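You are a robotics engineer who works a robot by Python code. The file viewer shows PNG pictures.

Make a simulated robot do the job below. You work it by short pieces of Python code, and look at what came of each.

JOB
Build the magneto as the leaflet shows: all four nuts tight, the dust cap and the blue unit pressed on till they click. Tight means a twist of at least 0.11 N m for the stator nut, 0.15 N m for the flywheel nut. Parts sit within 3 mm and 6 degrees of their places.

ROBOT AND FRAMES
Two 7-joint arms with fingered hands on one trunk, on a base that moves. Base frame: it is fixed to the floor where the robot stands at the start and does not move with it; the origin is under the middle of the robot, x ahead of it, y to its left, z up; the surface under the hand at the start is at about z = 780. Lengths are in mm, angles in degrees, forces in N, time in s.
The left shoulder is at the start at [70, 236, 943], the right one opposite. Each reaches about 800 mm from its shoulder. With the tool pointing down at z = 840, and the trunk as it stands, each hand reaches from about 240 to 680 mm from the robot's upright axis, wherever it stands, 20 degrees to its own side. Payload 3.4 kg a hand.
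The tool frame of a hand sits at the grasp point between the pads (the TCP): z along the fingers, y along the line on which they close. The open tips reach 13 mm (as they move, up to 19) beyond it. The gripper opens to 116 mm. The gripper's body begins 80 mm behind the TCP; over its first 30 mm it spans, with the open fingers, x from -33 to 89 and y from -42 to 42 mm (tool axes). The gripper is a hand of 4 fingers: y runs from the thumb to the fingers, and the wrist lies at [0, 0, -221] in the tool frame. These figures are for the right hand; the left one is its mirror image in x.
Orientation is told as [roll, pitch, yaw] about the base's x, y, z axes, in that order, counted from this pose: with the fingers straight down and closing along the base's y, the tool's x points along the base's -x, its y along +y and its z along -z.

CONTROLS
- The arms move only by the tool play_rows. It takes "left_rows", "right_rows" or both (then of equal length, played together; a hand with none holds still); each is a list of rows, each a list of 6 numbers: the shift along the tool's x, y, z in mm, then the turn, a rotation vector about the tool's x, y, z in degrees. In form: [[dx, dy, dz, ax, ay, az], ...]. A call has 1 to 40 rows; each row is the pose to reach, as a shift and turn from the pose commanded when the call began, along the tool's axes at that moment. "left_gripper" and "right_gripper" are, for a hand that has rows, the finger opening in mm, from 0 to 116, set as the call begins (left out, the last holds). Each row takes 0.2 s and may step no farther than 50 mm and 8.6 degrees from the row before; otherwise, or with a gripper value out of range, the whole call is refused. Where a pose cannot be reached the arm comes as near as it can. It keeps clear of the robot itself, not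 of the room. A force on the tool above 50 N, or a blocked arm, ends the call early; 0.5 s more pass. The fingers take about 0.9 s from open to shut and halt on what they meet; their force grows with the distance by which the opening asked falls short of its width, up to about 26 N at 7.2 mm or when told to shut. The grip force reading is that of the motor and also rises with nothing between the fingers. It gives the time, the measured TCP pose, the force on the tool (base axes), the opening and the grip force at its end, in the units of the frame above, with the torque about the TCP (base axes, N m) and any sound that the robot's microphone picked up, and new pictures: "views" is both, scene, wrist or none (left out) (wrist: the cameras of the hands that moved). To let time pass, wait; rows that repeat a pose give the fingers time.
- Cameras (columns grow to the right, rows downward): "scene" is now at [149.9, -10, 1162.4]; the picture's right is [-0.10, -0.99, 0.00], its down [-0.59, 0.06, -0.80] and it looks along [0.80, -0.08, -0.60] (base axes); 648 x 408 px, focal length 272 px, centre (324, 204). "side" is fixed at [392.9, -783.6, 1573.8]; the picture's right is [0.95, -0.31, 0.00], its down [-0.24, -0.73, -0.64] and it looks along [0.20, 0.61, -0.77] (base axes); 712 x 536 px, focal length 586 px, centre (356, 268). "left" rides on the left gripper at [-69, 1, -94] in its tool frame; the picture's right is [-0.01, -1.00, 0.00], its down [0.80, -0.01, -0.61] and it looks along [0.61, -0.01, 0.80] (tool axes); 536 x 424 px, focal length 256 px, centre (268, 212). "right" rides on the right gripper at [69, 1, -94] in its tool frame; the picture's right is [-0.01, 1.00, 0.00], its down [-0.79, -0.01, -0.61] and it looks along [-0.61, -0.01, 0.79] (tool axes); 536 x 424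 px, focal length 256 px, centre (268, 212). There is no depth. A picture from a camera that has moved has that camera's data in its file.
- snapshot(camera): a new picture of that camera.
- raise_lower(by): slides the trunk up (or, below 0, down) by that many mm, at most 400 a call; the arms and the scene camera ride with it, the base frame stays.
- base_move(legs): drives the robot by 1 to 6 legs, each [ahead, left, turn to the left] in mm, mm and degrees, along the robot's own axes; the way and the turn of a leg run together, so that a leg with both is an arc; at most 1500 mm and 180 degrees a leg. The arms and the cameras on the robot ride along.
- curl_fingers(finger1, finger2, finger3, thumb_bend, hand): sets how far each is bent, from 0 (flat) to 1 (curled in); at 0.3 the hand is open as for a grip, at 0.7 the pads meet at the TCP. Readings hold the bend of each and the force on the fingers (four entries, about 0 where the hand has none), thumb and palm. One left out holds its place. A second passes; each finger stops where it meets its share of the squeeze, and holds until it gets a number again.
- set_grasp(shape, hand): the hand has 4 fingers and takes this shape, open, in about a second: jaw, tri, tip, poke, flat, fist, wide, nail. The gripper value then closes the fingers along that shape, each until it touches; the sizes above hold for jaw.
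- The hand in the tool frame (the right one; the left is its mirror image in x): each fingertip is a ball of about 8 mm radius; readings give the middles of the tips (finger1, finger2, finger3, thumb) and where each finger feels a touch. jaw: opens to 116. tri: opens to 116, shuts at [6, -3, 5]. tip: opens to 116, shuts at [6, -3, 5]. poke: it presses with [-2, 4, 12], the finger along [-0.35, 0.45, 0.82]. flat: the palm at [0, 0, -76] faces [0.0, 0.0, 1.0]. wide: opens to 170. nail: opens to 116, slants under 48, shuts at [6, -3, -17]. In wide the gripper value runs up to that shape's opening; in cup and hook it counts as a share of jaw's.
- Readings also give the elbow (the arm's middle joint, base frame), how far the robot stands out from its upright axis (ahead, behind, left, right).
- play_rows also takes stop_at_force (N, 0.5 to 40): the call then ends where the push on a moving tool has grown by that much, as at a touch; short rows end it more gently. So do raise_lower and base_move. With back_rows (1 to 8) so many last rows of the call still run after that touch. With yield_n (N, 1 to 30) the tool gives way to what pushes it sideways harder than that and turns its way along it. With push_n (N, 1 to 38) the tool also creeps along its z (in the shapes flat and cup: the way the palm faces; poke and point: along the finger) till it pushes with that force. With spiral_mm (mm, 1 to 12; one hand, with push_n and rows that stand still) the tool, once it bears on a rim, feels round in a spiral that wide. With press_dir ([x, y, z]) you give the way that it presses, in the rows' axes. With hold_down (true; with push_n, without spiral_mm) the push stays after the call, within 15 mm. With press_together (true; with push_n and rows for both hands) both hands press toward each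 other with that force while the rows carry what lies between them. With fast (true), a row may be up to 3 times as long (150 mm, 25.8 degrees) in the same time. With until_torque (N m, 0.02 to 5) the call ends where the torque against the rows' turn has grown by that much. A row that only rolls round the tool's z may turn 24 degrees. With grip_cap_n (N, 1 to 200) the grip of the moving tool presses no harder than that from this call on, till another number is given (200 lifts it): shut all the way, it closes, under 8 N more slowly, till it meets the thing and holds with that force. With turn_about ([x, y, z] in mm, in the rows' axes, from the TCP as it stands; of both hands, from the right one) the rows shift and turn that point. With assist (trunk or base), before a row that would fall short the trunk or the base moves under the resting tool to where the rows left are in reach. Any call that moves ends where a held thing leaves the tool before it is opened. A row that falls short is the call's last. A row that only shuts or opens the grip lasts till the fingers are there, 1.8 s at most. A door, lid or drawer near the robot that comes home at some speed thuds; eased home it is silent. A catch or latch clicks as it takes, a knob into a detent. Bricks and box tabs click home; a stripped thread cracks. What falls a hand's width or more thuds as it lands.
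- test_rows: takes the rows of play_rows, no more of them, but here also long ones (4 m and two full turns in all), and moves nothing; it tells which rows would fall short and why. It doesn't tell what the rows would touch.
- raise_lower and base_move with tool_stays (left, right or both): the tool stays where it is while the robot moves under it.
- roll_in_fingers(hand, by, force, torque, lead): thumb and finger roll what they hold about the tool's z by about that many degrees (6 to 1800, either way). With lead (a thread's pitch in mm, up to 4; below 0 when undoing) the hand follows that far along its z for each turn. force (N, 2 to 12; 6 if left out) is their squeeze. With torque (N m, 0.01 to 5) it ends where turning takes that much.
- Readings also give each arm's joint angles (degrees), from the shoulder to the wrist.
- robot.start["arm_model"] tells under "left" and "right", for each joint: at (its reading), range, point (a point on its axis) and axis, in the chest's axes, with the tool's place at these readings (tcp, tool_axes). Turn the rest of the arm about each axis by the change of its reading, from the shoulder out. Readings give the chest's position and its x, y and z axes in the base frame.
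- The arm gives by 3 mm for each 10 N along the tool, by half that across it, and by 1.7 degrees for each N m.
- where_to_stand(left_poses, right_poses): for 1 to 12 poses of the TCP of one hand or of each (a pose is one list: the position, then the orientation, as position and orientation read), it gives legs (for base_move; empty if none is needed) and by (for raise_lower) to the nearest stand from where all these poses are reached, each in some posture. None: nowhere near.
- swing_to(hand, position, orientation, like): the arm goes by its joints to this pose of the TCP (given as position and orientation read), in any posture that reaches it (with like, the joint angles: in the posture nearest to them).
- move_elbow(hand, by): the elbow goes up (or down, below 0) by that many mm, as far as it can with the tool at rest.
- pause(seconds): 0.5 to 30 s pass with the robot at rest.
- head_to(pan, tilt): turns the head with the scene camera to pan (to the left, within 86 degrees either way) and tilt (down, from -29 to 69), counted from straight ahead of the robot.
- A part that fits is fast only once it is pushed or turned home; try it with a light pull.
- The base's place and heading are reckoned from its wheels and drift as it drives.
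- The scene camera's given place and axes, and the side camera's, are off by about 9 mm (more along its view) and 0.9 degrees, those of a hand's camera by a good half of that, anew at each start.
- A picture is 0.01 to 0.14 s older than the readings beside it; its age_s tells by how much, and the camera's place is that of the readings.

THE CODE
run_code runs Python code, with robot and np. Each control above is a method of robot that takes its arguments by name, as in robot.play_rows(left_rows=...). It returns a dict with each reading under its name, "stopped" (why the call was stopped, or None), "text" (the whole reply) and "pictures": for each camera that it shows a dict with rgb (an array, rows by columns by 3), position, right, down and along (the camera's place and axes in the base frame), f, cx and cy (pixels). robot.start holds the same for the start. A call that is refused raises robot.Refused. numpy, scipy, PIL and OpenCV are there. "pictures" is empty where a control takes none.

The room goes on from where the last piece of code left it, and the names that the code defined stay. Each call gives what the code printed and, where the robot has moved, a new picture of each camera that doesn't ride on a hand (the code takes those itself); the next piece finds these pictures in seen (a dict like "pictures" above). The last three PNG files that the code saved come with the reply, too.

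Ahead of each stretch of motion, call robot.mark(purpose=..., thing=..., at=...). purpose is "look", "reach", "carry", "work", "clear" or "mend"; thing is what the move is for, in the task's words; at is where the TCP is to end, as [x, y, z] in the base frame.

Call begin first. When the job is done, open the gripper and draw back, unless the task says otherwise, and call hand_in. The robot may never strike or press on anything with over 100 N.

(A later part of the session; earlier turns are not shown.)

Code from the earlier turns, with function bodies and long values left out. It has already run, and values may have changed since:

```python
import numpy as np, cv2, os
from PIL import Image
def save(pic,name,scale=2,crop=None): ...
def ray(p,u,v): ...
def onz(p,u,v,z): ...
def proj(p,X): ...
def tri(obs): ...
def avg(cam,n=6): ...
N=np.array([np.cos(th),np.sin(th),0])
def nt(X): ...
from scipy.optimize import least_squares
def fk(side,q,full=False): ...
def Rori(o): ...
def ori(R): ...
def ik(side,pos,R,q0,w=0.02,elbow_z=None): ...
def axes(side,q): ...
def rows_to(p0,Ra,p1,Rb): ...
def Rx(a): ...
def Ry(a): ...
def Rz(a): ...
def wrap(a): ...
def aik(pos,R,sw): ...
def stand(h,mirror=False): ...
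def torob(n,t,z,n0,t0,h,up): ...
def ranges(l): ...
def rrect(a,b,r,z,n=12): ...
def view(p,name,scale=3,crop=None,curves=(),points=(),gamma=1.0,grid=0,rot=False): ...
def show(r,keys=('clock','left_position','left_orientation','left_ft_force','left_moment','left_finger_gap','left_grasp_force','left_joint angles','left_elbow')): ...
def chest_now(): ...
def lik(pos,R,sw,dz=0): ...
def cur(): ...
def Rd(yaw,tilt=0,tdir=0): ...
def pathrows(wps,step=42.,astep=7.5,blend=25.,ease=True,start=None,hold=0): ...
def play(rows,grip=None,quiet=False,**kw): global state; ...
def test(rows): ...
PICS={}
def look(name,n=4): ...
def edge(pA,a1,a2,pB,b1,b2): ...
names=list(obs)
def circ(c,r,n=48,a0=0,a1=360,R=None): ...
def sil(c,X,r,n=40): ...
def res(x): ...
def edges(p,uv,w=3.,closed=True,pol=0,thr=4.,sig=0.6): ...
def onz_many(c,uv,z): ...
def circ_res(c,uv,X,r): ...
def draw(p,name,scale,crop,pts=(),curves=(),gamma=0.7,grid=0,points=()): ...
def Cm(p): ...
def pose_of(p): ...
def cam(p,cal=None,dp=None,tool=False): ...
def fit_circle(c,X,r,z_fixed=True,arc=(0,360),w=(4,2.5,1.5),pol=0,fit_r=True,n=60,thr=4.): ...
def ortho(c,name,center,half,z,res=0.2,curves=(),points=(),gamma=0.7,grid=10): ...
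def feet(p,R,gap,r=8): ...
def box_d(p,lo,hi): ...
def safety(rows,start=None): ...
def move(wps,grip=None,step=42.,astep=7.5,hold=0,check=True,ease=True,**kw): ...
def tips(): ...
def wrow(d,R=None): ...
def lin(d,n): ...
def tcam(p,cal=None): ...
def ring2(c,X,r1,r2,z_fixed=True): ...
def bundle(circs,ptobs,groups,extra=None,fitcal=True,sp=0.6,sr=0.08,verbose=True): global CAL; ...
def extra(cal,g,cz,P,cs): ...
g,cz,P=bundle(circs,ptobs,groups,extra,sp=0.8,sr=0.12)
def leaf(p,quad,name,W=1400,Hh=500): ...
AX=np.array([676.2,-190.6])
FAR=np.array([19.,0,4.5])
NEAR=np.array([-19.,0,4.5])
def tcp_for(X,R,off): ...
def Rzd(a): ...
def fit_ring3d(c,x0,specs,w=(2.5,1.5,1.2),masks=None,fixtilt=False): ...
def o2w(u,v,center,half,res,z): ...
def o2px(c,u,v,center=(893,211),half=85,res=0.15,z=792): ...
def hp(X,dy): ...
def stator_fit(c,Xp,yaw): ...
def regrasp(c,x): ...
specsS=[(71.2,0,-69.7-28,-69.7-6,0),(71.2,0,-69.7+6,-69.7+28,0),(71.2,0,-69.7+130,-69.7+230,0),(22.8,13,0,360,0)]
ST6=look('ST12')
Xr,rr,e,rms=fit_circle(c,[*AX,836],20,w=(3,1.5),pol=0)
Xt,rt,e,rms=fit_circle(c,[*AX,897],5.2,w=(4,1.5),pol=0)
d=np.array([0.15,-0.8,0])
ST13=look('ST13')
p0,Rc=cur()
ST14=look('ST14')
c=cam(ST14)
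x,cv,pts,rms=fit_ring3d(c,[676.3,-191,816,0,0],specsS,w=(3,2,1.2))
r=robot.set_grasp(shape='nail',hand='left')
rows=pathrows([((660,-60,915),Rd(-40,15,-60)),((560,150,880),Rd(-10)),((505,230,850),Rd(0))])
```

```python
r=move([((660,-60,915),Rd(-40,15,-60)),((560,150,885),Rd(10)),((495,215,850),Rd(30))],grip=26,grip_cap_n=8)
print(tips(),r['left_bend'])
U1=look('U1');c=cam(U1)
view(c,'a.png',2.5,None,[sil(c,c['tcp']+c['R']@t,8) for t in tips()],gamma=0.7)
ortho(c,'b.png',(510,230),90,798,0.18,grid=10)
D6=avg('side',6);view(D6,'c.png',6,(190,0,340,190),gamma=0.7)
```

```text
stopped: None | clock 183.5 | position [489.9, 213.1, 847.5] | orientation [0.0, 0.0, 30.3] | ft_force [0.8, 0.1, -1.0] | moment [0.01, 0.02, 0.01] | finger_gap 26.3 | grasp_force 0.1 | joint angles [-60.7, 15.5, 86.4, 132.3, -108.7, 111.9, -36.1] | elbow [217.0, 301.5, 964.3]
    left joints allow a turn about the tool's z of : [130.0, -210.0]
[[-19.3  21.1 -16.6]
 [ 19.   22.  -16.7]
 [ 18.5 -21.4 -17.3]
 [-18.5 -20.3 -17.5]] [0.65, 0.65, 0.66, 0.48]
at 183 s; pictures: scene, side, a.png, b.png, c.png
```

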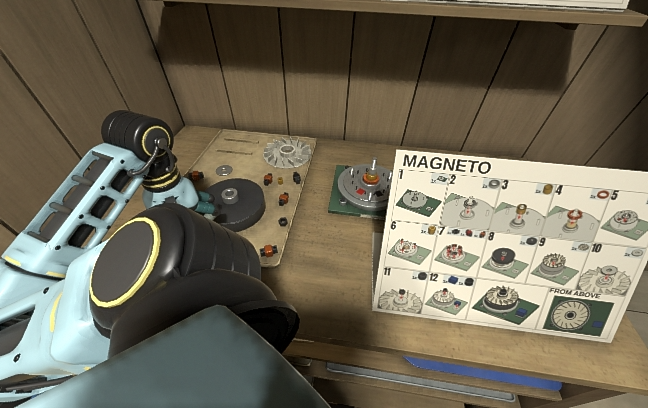

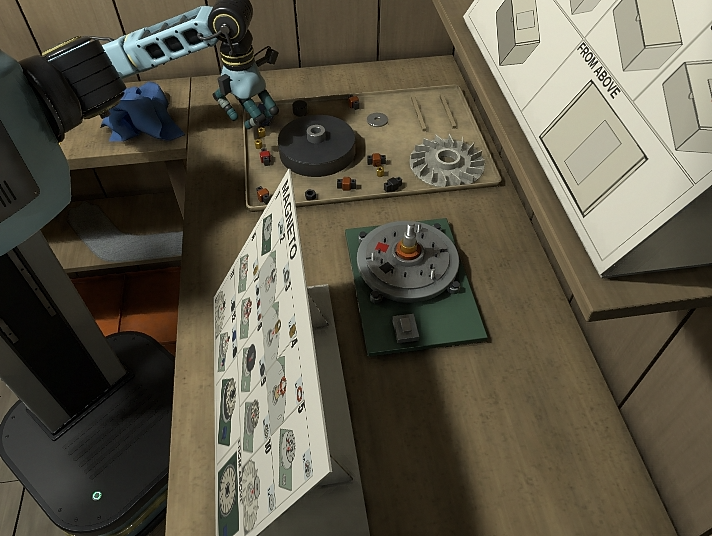

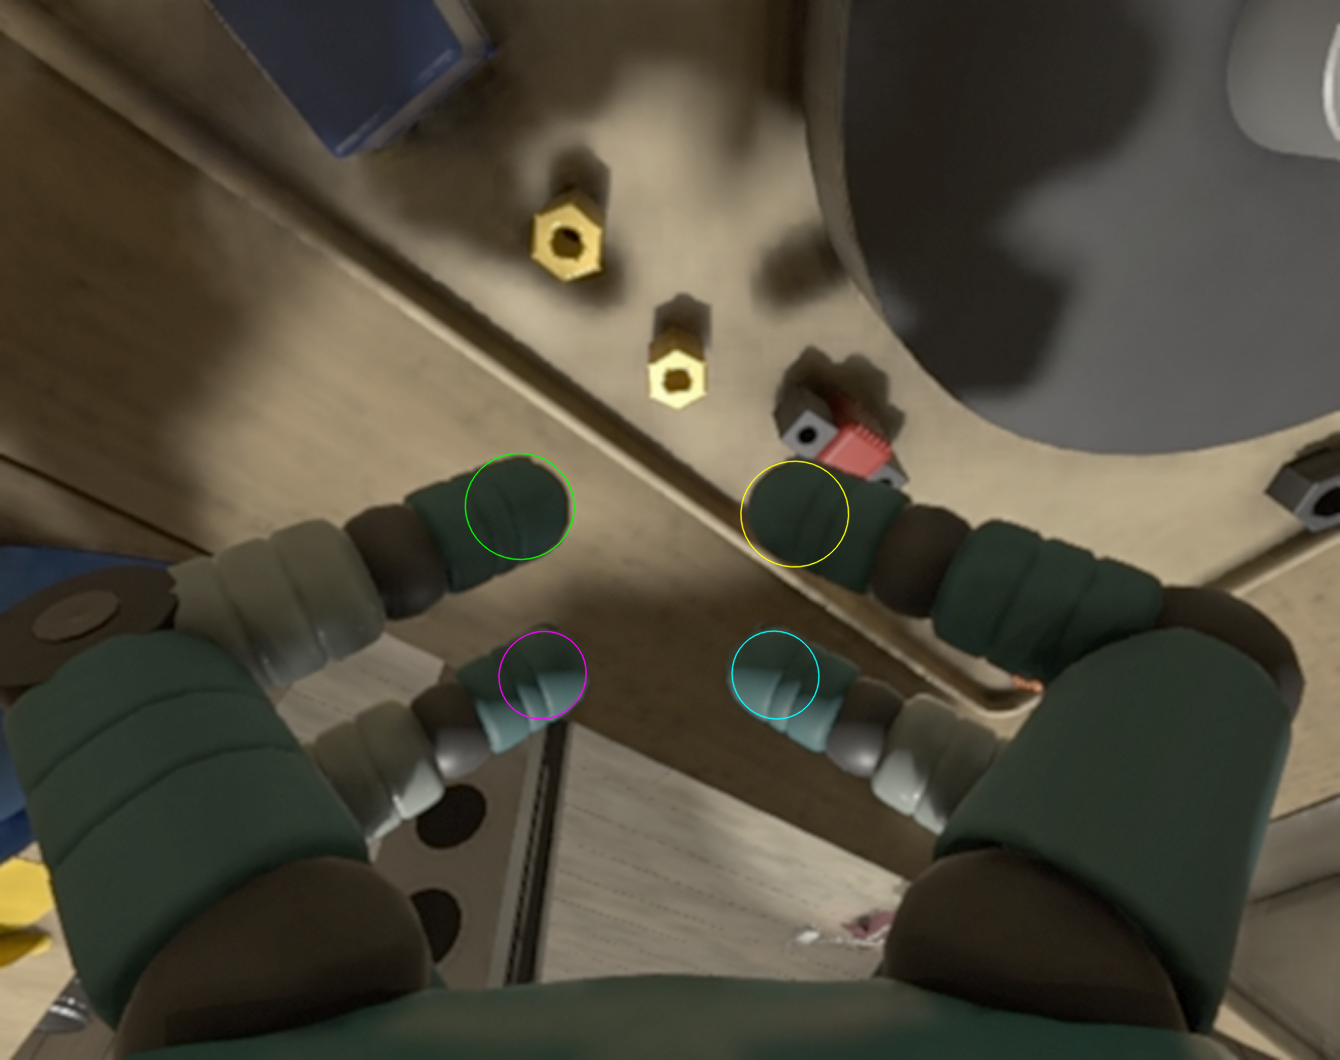

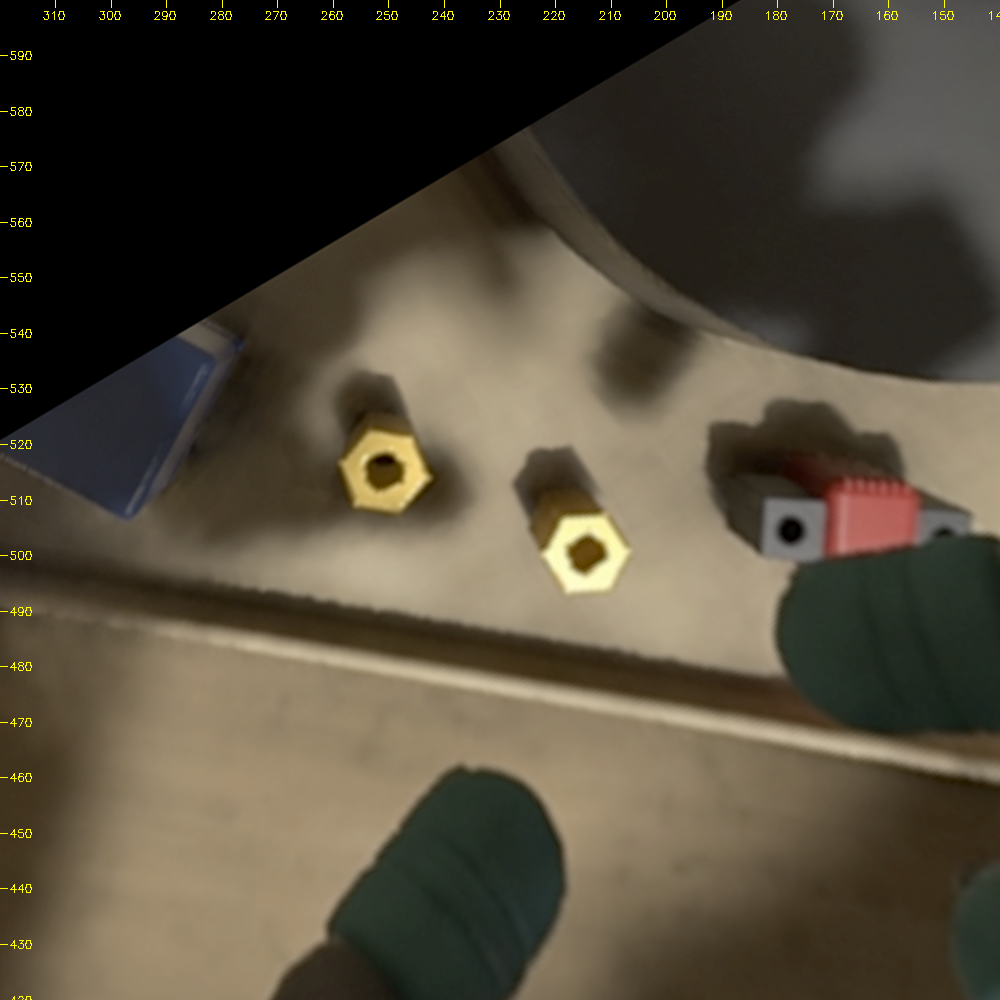

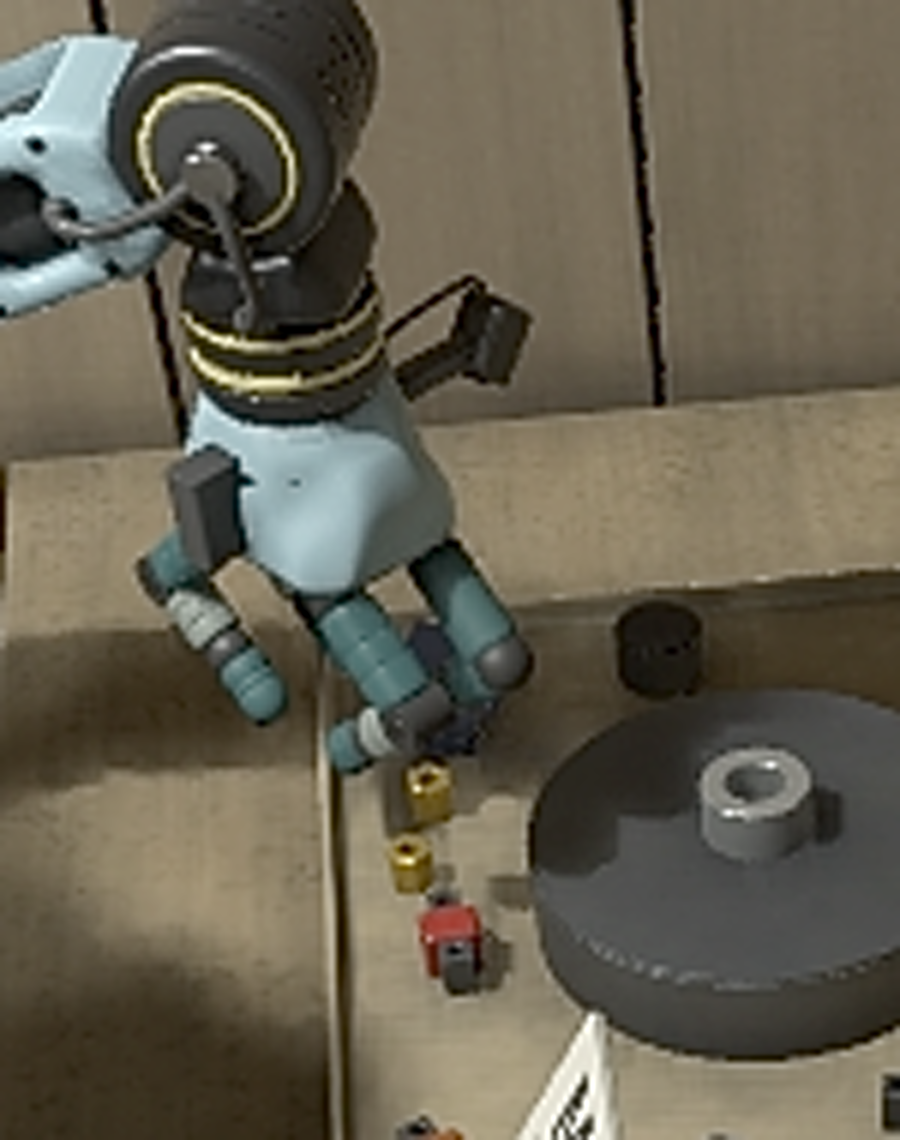

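```python
look('U2')
print(type(PICS['U2']), PICS['U2'].keys())
view(cam(PICS['U2']) if 'rgb' in PICS['U2'] else PICS['U2'],'u2.png',scale=2)
s=avg('side',4); view(s,'side.png',scale=2)
s2=avg('scene',4); view(s2,'scene.png',scale=2)
```

```text
<class 'dict'> dict_keys(['position', 'right', 'down', 'along', 'f', 'cx', 'cy', 'age_s', 'rgb', 'tcp', 'R', 'tips'])
at 183 s; pictures: u2.png, side.png, scene.png
```

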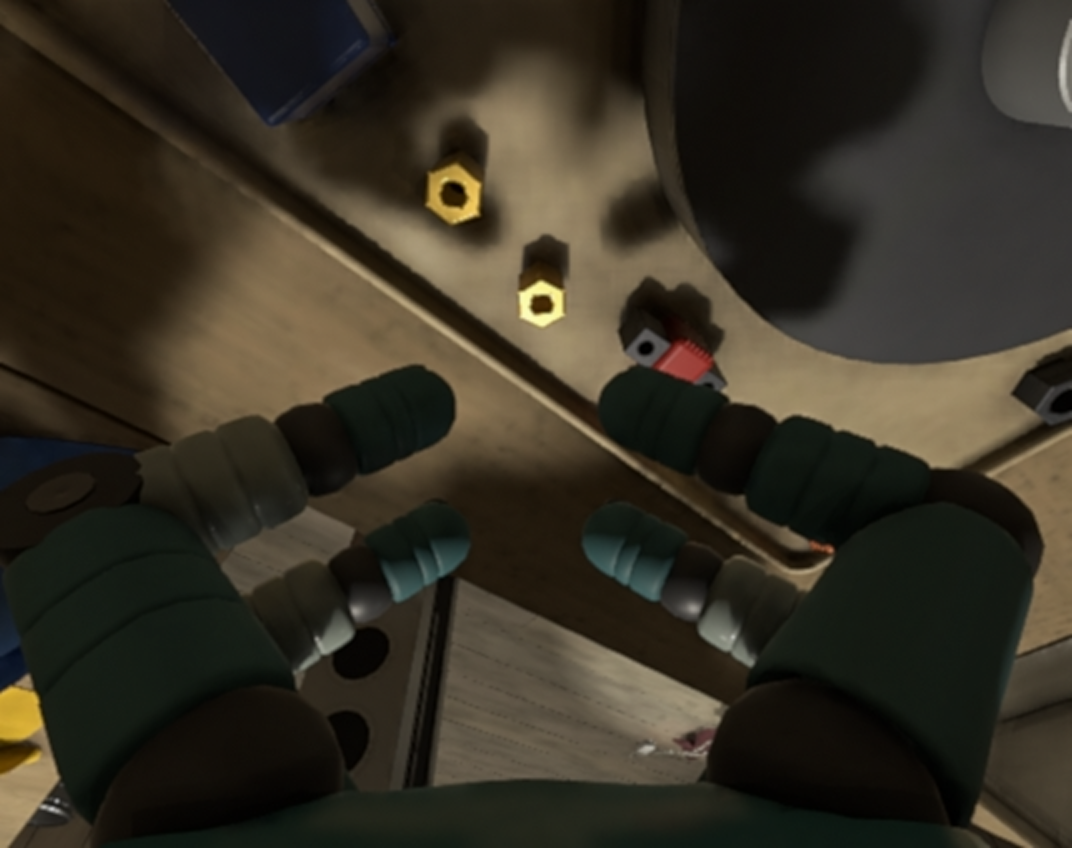

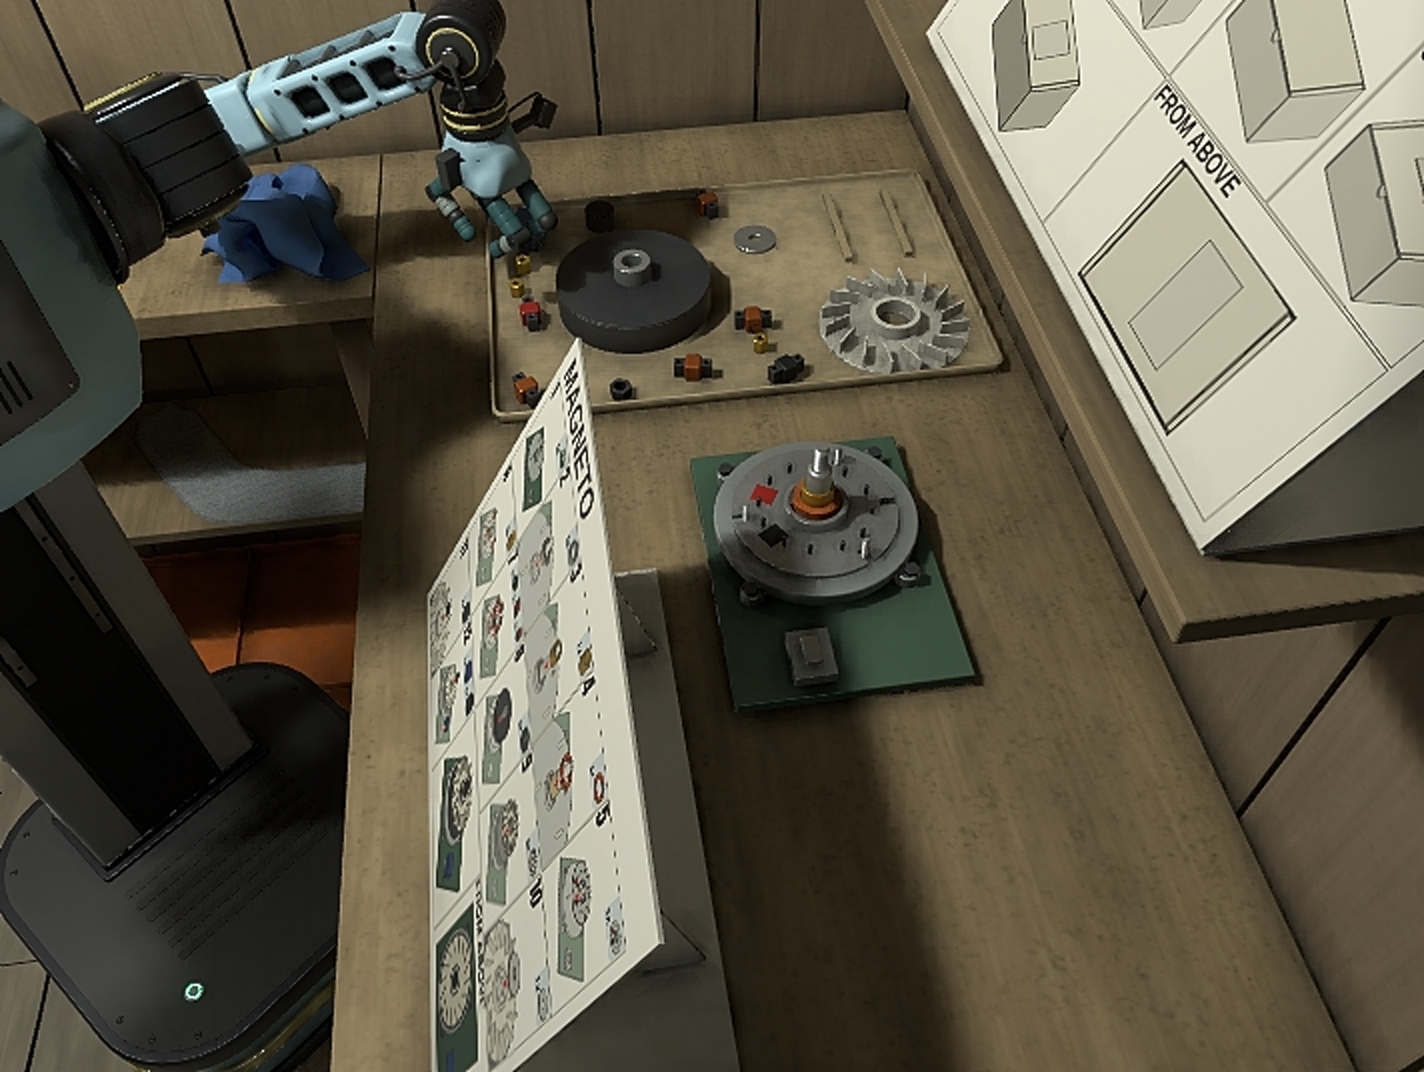

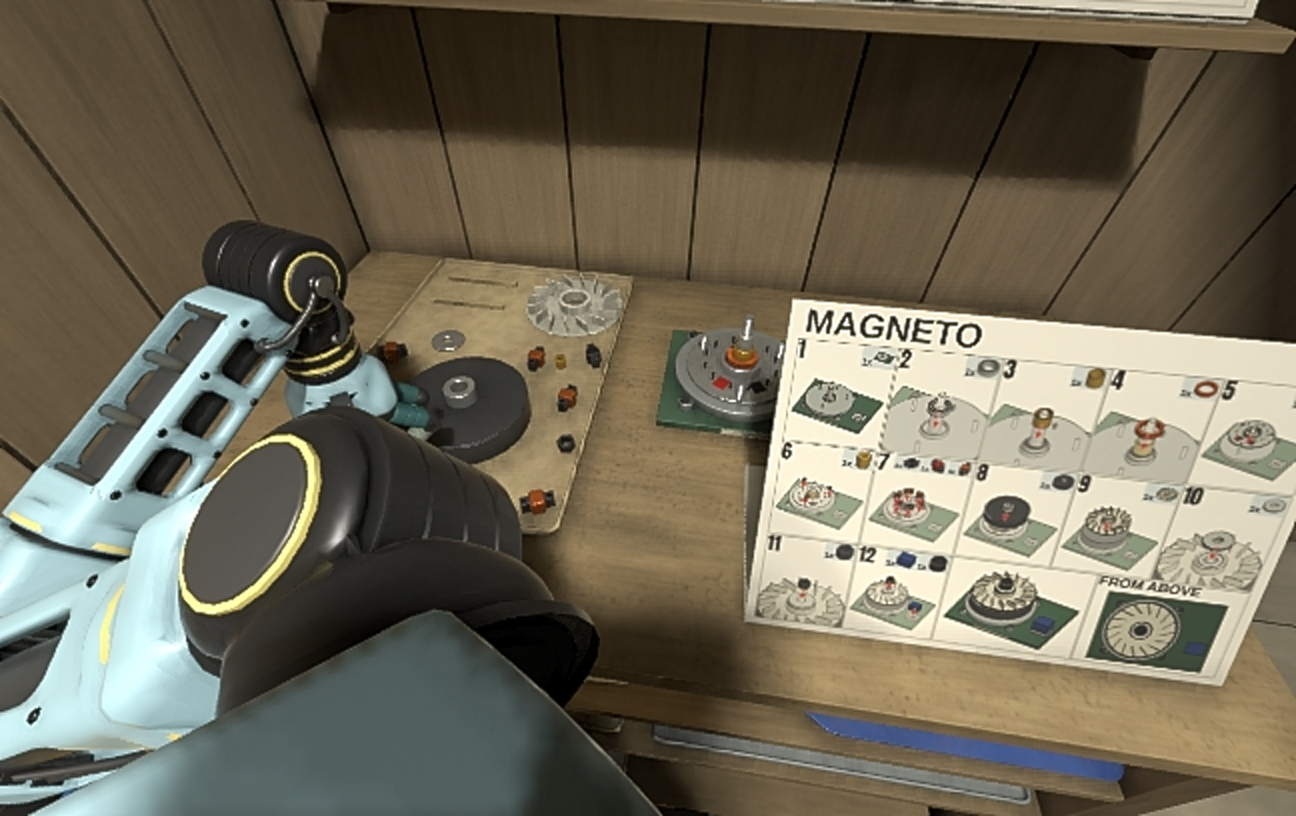

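```python
print(P, NEAR, FAR)
ims=[]
for k in ['ST14','ST13','ST1','Q8','O9']:
    c=cam(PICS[k]); row=[]
    for s in ([617.1,-180.7],[715.0,-144.2],[697.6,-247.8]):
        u,v=proj(c,np.array(s+[825.]))
        if 25<u<511 and 25<v<399:
            row.append(view(c,None,scale=6,crop=(u-24,v-24,u+24,v+24),gamma=0.7)[:288,:288])
        else: row.append(np.zeros((288,288,3),np.uint8))
    print(k,c['tcp'].round(1),ori(c['R']))
    ims.append(np.vstack(row))
Image.fromarray(np.hstack(ims)).save('studs.png')
c=cam(PICS['U2'])
ortho(c,'nuts.png',(510,230),65,797.5,res=0.14)
```

```text
{'nutC': array([714.81,  54.12, 798.17]), 'fnut': array([564.79,  34.11, 794.53]), 'blk1': array([737.59,  12.71, 800.45]), 'o2a': array([730.42,  84.59, 798.91]), 'o1b': array([736.92, 277.36, 802.52]), 'blk2': array([711.41,   3.67, 803.35]), 'sL': array([ 715.02, -144.18,  835.09]), 'sR': array([ 697.44, -247.36,  835.09]), 'sF': array([ 617.08, -180.66,  835.05])} [-19.    0.    4.5] [19.   0.   4.5]
ST14 [ 683.5 -203.8  932.7] [  0.08 -31.32 -69.5 ]
ST13 [ 681.  -205.4  841.6] [  0.15 -31.24 -69.63]
ST1 [907.7 211.5 847.9] [  0.04 -34.45  18.1 ]
Q8 [ 677.  -169.4  925.9] [  0.92 -14.65  79.9 ]
O9 [ 681.  -173.8  912.5] [ 10.97   0.15 -19.67]
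at 183 s; pictures: studs.png, nuts.png
```

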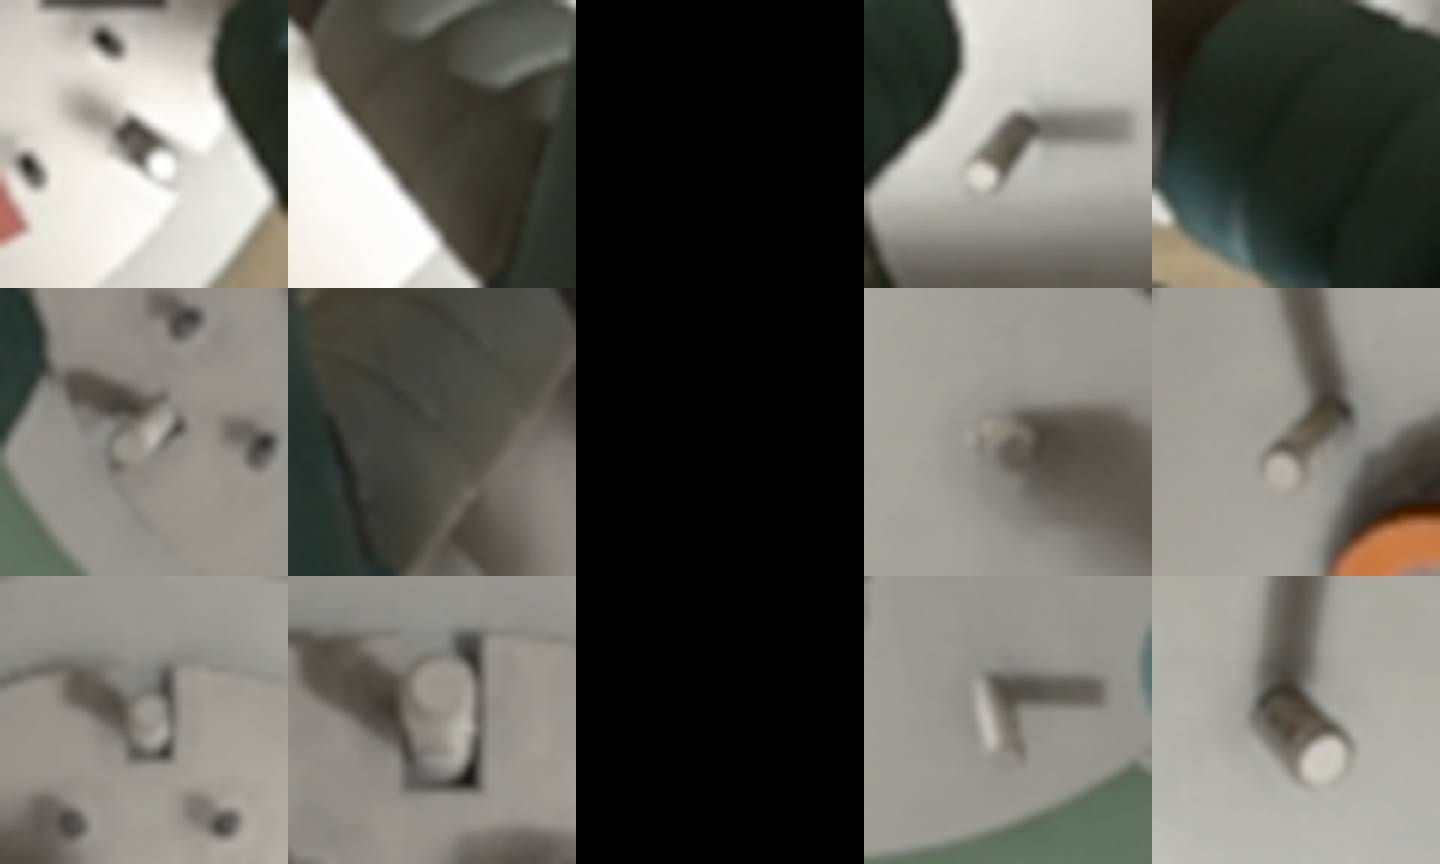

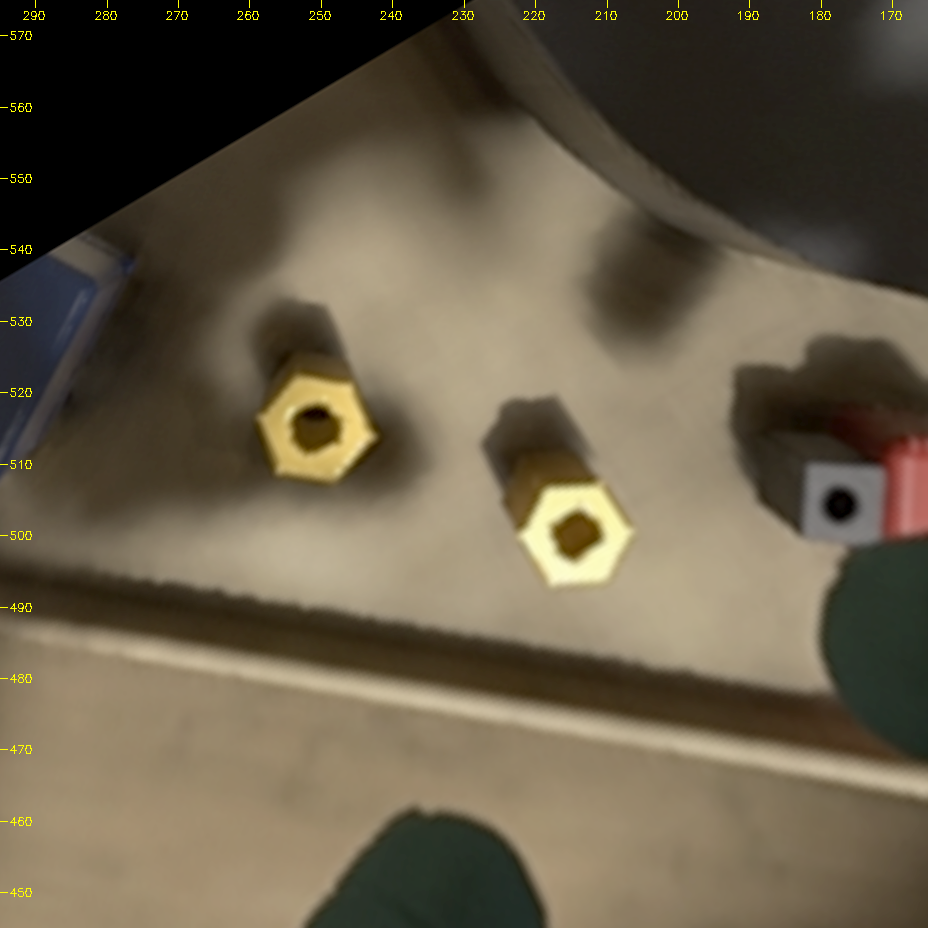

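```python
nutB=np.array([500.3,214.2,798.2])
robot.mark(purpose='reach',thing='brass stator nut',at=[484.,204.,803.])
r=robot.set_grasp(shape='tip',hand='left'); state=r
print(r['left_fingertips'], r['left_finger_gap'], r['left_bend'])
RB=Rd(32,17,212)
OFFN=np.array([-19.,0,3.5])
pre=tcp_for([nutB[0],nutB[1],794.6+24],RB,OFFN)
print(pre, RB[:,2])
rows=pathrows([(pre+[0,0,14],Rd(32,11,212),12),(pre,RB,12)])
print(test(rows),safety(rows),len(rows))
r=play(rows,grip=26)
print(tips())
look('V1'); c=cam(PICS['V1'])
T=np.array([c['tcp']+c['R']@t for t in tips()]); print(T.round(1))
view(c,'v1.png',scale=2,curves=[circ(nutB,7.5)],gamma=0.7)
```

```text
[[-19.3, 62.5, 5.5], [18.2, 63.4, 4.6], [18.5, -62.0, 5.4], [-17.9, -65.2, 4.8]] 111.5 [0.33, 0.32, 0.33, 0.31]
[485.76 205.11 827.5 ] [-0.25 -0.15 -0.96]
every row is in reach (231, 303) 4
stopped: None | clock 185.8 | position [484.2, 206.9, 825.8] | orientation [0.1, 17.0, 31.8] | ft_force [-0.4, -0.3, 1.2] | moment [-0.01, 0.0, 0.0] | finger_gap 28.6 | grasp_force 2.0 | joint angles [-61.5, 22.6, 81.8, 118.1, -97.6, 115.2, -34.8] | elbow [249.5, 310.3, 971.2]
    left joints allow a turn about the tool's z of : [130.0, -200.0]
[[-18.7  24.7   5.3]
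 [ 19.5  24.2   5.7]
 [ 19.2 -23.4   5.4]
 [-17.8 -23.3   5.4]]
[[484.7 235.9 815.3]
 [453.8 216.1 826.1]
 [479.3 175.9 826.2]
 [509.3 194.7 815.4]]
at 186 s; pictures: scene, side, v1.png
```

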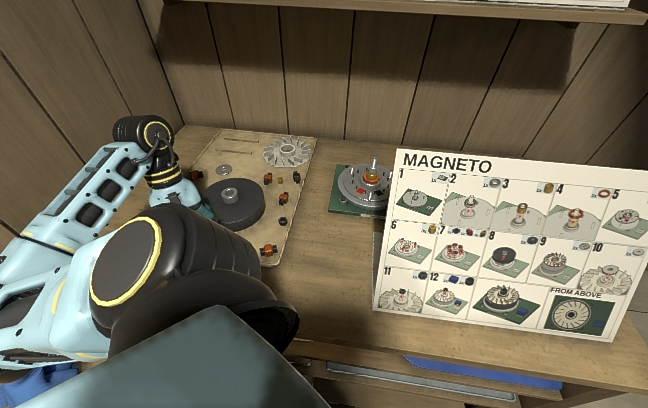

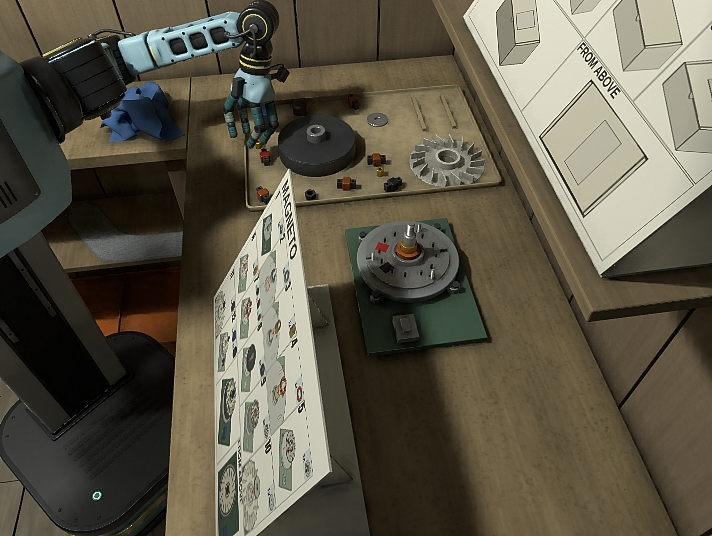

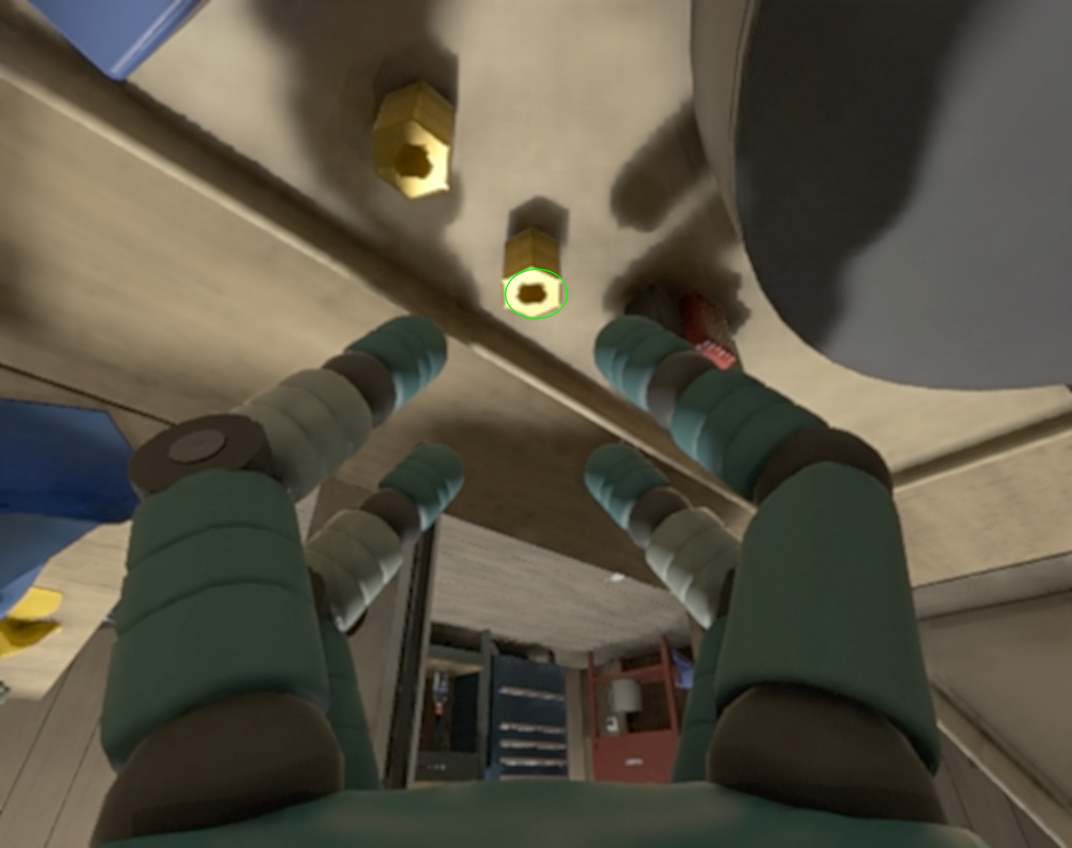

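```python
s=robot.snapshot(camera='left'); print([k for k in s.keys()]); 
def refresh():
    global state
    s=robot.snapshot(camera='left')
    if 'left_position' in s:
        st=dict(state); st.update({k:v for k,v in s.items() if k!='pictures'}); state=st
    else:
        t,R=pose_of(s['pictures']['left']); state=dict(state); state['left_position']=list(t); state['left_orientation']=list(ori(R))
    return cur()
print(refresh()[0], state['left_orientation'], state['left_fingertips'])
def hexpts(X,af,a0,n=7):
    R=af/np.sqrt(3);out=[];nr=[]
    for k in range(6):
        a=np.radians(a0+60*k);nn=np.array([np.cos(a),np.sin(a),0]);tt=np.array([-np.sin(a),np.cos(a),0])
        for s in np.linspace(-0.32,0.32,n): out.append(np.array(X)+nn*af/2+tt*s*R);nr.append(k)
    return np.array(out),np.array(nr)
def hexcurve(X,af,a0):
    return np.array([np.array(X)+af/np.sqrt(3)*np.array([np.cos(np.radians(a0+30+60*k)),np.sin(np.radians(a0+30+60*k)),0]) for k in range(6)])
def fit_hex(cs,X,af,a0,fitz=False,fitaf=True,w=(3,2,1.5),pol=-1):
    x=np.array([X[0],X[1],X[2],af,a0],float)
    for ww in w:
        E=[]
        for c in cs:
            Pn,k=hexpts(x[:3],x[3],x[4]);e,ok=edges(c,proj(c,Pn),ww,pol=pol,thr=5);E.append((c,e[ok],k[ok]))
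        def f(y):
            z=y[2] if fitz else X[2];a=y[3] if fitaf else af;res=[]
            for c,e,k in E:
                for (u,v),kk in zip(e,k):
                    Q=onz(c,u,v,z);an=np.radians(y[4]+60*kk);res.append((Q[0]-y[0])*np.cos(an)+(Q[1]-y[1])*np.sin(an)-a/2)
            return np.r_[res,1e-3*(y[2]-X[2]),1e-3*(y[3]-af)]
        s=least_squares(f,x,loss='cauchy',f_scale=0.25);x=s.x
    return x,np.median(np.abs(s.fun)),len(s.fun)
cU=cam(PICS['U2']);cV=cam(PICS['V1'])
for cs,fz in (([cU],False),([cV],False),([cU,cV],True)):
    print(fit_hex(cs,nutB,13.8,2,fitz=fz), fit_hex(cs,[515.3,250.6,798.2],13.8,-6,fitz=fz))
```

```text
['stopped', 'text', 'taken', 'pictures']
Traceback (most recent call last):
  File "code85", line 10, in <module>
    print(refresh()[0], state['left_orientation'], state['left_fingertips'])
          ~~~~~~~^^
  File "code85", line 8, in refresh
    t,R=pose_of(s['pictures']['left']); state=dict(state); state['left_position']=list(t); state['left_orientation']=list(ori(R))
        ~~~~~~~^^^^^^^^^^^^^^^^^^^^^^^
  File "code20", line 4, in pose_of
    R2=Cm(p)@RN.T;Rm=p['R']@Rot.from_rotvec(0.5*Rot.from_matrix(p['R'].T@R2).as_rotvec()).as_matrix()
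                     ~^^^^^
KeyError: 'R'
at 186 s; pictures: none, as the robot has not moved
```

```python
print(s['text'])
def hexpts(X,af,a0,n=7):
    R=af/np.sqrt(3);out=[];nr=[]
    for k in range(6):
        a=np.radians(a0+60*k);nn=np.array([np.cos(a),np.sin(a),0]);tt=np.array([-np.sin(a),np.cos(a),0])
        for s in np.linspace(-0.32,0.32,n): out.append(np.array(X)+nn*af/2+tt*s*R);nr.append(k)
    return np.array(out),np.array(nr)
def hexcurve(X,af,a0):
    return np.array([np.array(X)+af/np.sqrt(3)*np.array([np.cos(np.radians(a0+30+60*k)),np.sin(np.radians(a0+30+60*k)),0]) for k in range(6)])
def fit_hex(cs,X,af,a0,fitz=False,fitaf=True,w=(3,2,1.5),pol=-1):
    x=np.array([X[0],X[1],X[2],af,a0],float)
    for ww in w:
        E=[]
        for c in cs:
            Pn,k=hexpts(x[:3],x[3],x[4]);e,ok=edges(c,proj(c,Pn),ww,pol=pol,thr=5);E.append((c,e[ok],k[ok]))
        def f(y):
            z=y[2] if fitz else X[2];a=y[3] if fitaf else af;res=[]
            for c,e,k in E:
                for (u,v),kk in zip(e,k):
                    Q=onz(c,u,v,z);an=np.radians(y[4]+60*kk);res.append((Q[0]-y[0])*np.cos(an)+(Q[1]-y[1])*np.sin(an)-a/2)
            return np.r_[res,1e-2*(y[2]-X[2]),1e-2*(y[3]-af)]
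        s=least_squares(f,x,loss='cauchy',f_scale=0.25);x=s.x
    return x.round(2),round(float(np.median(np.abs(s.fun))),2),len(s.fun)
cU=cam(PICS['U2']);cV=cam(PICS['V1'])
print(cV['tcp'],cur()[0])
for cs,fz in (([cU],False),([cV],False),([cU,cV],True)):
    print(fit_hex(cs,nutB,13.8,2,fitz=fz), fit_hex(cs,[515.3,250.6,798.2],13.8,-6,fitz=fz))
```

```text
taken
[483.87 206.31 825.78] [484.2 206.9 825.8]
(array([500.37, 214.57, 798.2 ,  13.11,   3.32]), 0.09, 44) (array([515.15, 250.76, 798.2 ,  13.56,  -9.17]), 0.04, 44)
(array([500.07, 215.43, 798.2 ,  13.05,   2.98]), 0.08, 44) (array([514.82, 251.43, 798.2 ,  12.94,  -8.78]), 0.04, 26)
(array([500.36, 214.75, 798.41,  13.14,   2.72]), 0.15, 78) (array([514.7 , 250.77, 796.56,  13.69, -10.12]), 0.05, 57)
at 186 s; pictures: none, as the robot has not moved
```

```python
OFFN=np.array([-18.8,0.4,4.3])
def rel_to(c,X,R,off):
    """TCP target (in reading frame) so that tool point off reaches X as seen in camera c"""
    return tcp_for(X,R,off)+(cur()[0]-c['tcp'])
RB=Rd(32.5,17,212.5)
g=rel_to(cV,[500.1,215.3,794.8],RB,OFFN)
print(g)
robot.mark(purpose='reach',thing='brass stator nut',at=[float(v) for v in g])
r=move([(g+[0,0,10],RB,8),(g,RB,4)],stop_at_force=4,hold=1)
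look('V2'); c=cam(PICS['V2'])
T=np.array([c['tcp']+c['R']@t for t in tips()]); print(T.round(1), (T[0]+T[3])/2, state['left_finger forces'])
print(fit_hex([c],nutB,13.2,3))
view(c,'v2.png',scale=3,crop=(130,100,400,300),curves=[hexcurve([500.1,215.3,798.2],13.2,3)],points=[T[0],T[3]],gamma=0.7)
```

```text
[486.54 206.56 804.43]
Traceback (most recent call last):
  File "code87", line 9, in <module>
    r=move([(g+[0,0,10],RB,8),(g,RB,4)],stop_at_force=4,hold=1)
  File "code22", line 13, in move
    s=safety(rows)
  File "code22", line 7, in safety
    w=nt(p-R[:,2]*221.4);ms=min(ms,box_d(w,[722,-480,1186],[1000,600,1500])-42)
  File "code5", line 3, in nt
    def nt(X): X=np.asarray(X);return np.array([X@N,X@T,X[2]])
                                                    ~^~
ValueError: matmul: Input operand 1 has a mismatch in its core dimension 0, with gufunc signature (n?,k),(k,m?)->(n?,m?) (size 4 is different from 3)
at 186 s; pictures: none, as the robot has not moved
```

```python
T=np.array([-N[1],N[0],0.]); print(N,T)
import types
used=set()
for k,f in list(globals().items()):
    if isinstance(f,types.FunctionType) and f.__module__ in (None,'__main__','builtins') or (isinstance(f,types.FunctionType) and f.__globals__ is globals()):
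        def names(co):
            o=set(co.co_names)
            for k2 in co.co_consts:
                if isinstance(k2,types.CodeType): o|=names(k2)
            return o
        used|={n for n in names(f.__code__) if n in globals() and not isinstance(globals()[n],(types.FunctionType,types.ModuleType,type))}
print(sorted(used))
r=move([(g+[0,0,10],RB,8),(g,RB,4)],stop_at_force=4,hold=1)
def wtips(c): return np.array([c['tcp']+c['R']@t for t in tips()])
look('V2'); c=cam(PICS['V2'])
TT=wtips(c); print(TT.round(1), (TT[0]+TT[3])/2, state['left_finger forces'])
print(fit_hex([c],nutB,13.2,3))
view(c,'v2.png',scale=3,crop=(130,100,400,300),curves=[hexcurve([500.1,215.3,798.2],13.2,3)],points=[TT[0],TT[3]],gamma=0.7)
```

```text
[ 0.99 -0.17  0.  ] [0.17 0.99 0.  ]
['AM', 'C', 'CAL', 'CE', 'CN', 'FA', 'H', 'MIR', 'N', 'PICS', 'R0', 'RG', 'RN', 'Rg', 'SH', 'T', 'T0', 'UA', 'd4', 'held1', 'held2', 'obs', 'offs', 'q4s', 'r_', 'robot', 'state', 'tipc', 'x']
stopped: None | clock 187.4 | position [487.5, 206.2, 805.3] | orientation [0.1, 17.0, 32.4] | ft_force [-0.5, -1.3, 0.5] | moment [0.0, 0.02, 0.0] | finger_gap 25.5 | grasp_force 0.0 | joint angles [-60.9, 22.3, 78.4, 116.6, -100.1, 112.4, -35.8] | elbow [247.8, 308.8, 967.9]
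    left joints allow a turn about the tool's z of : [130.0, -200.0]
[[490.1 233.  795.2]
 [459.9 213.6 806.5]
 [483.1 178.2 806.4]
 [512.7 197.4 795.3]] [501.43 215.22 795.26] [0.0, 0.0, 0.0, 0.0, 0.1, 0.1]
(array([500.46, 215.29, 798.2 ,  13.19,   3.5 ]), 0.06, 44)
at 187 s; pictures: scene, side, v2.png
```

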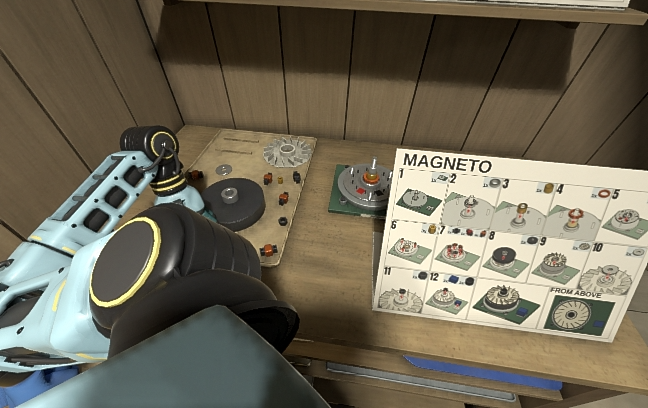

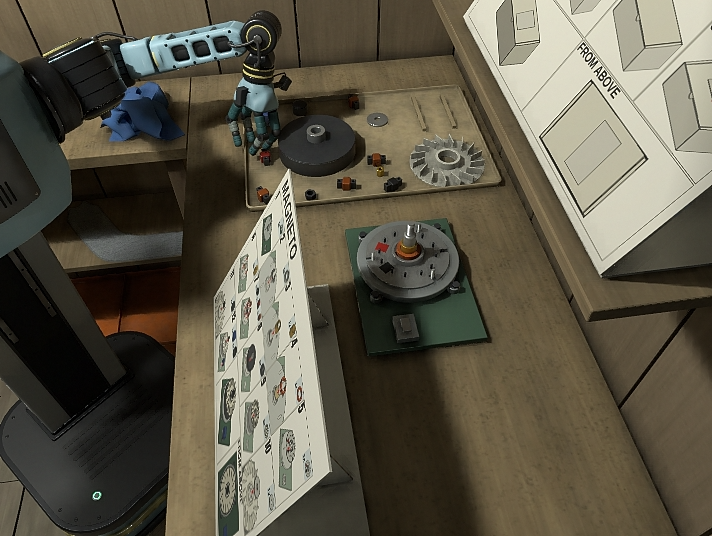

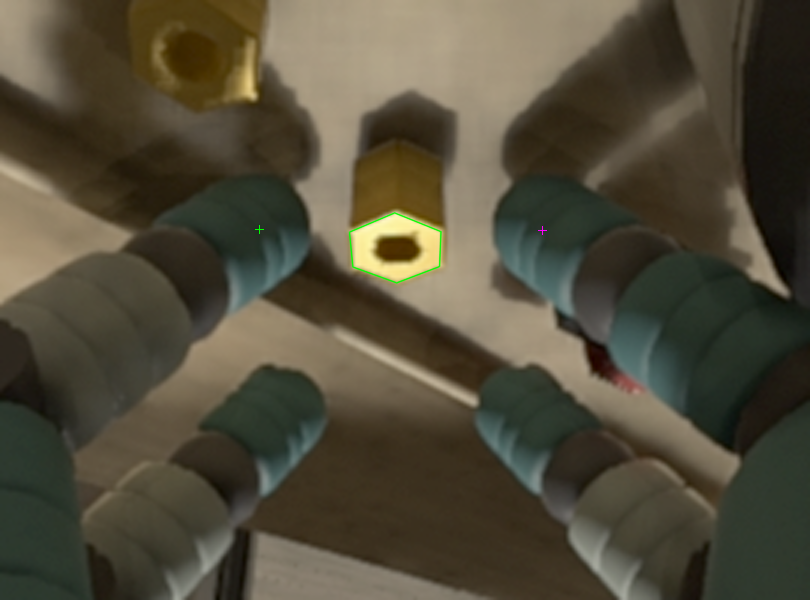

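```python
row=wrow([-0.85,-0.55,-1.2])
r=play([row]*6,grip=0,grip_cap_n=14)
print(tips(), state['left_finger forces'])
look('V3'); c=cam(PICS['V3'])
TT=wtips(c); print(TT.round(1), (TT[0]+TT[3])/2)
print(fit_hex([c],nutB+[0,1,0],13.2,3))
view(c,'v3.png',scale=4,crop=(170,110,360,280),curves=[hexcurve([500.46,215.3,798.2],13.2,3.5)],points=[TT[0],TT[3]],gamma=0.7)
```

```text
stopped: None | clock 189.2 | position [486.3, 205.6, 804.2] | orientation [0.1, 17.0, 32.4] | ft_force [-0.4, -1.1, -0.1] | moment [0.01, -0.01, -0.04] | finger_gap 7.5 | grasp_force 6.4 | joint angles [-60.9, 22.0, 78.2, 117.0, -100.3, 112.2, -35.7] | elbow [247.5, 307.0, 966.6]
    left_mean force : [-0.02, -0.24, 1.07]
    left_touch : [[-18.0, 7.3, 4.0], None, None, [-18.5, -7.3, 4.2]]
    right_mean force : [-0.11, -0.09, -0.07]
    left joints allow a turn about the tool's z of : [130.0, -200.0]
[[-19.1  12.9   4.1]
 [ 20.1   3.8   3.9]
 [ 18.7  -7.6   4.2]
 [-17.8 -11.4   4.4]] [9.5, 0.0, 0.0, 0.0, 9.5, 0.0]
[[493.4 225.3 794.5]
 [466.7 197.5 806.1]
 [473.9 188.6 805.4]
 [505.3 204.  794.5]] [499.38 214.64 794.47]
(array([499.62, 214.93, 798.2 ,  13.83,   0.68]), 0.09, 40)
at 189 s; pictures: scene, side, v3.png
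```

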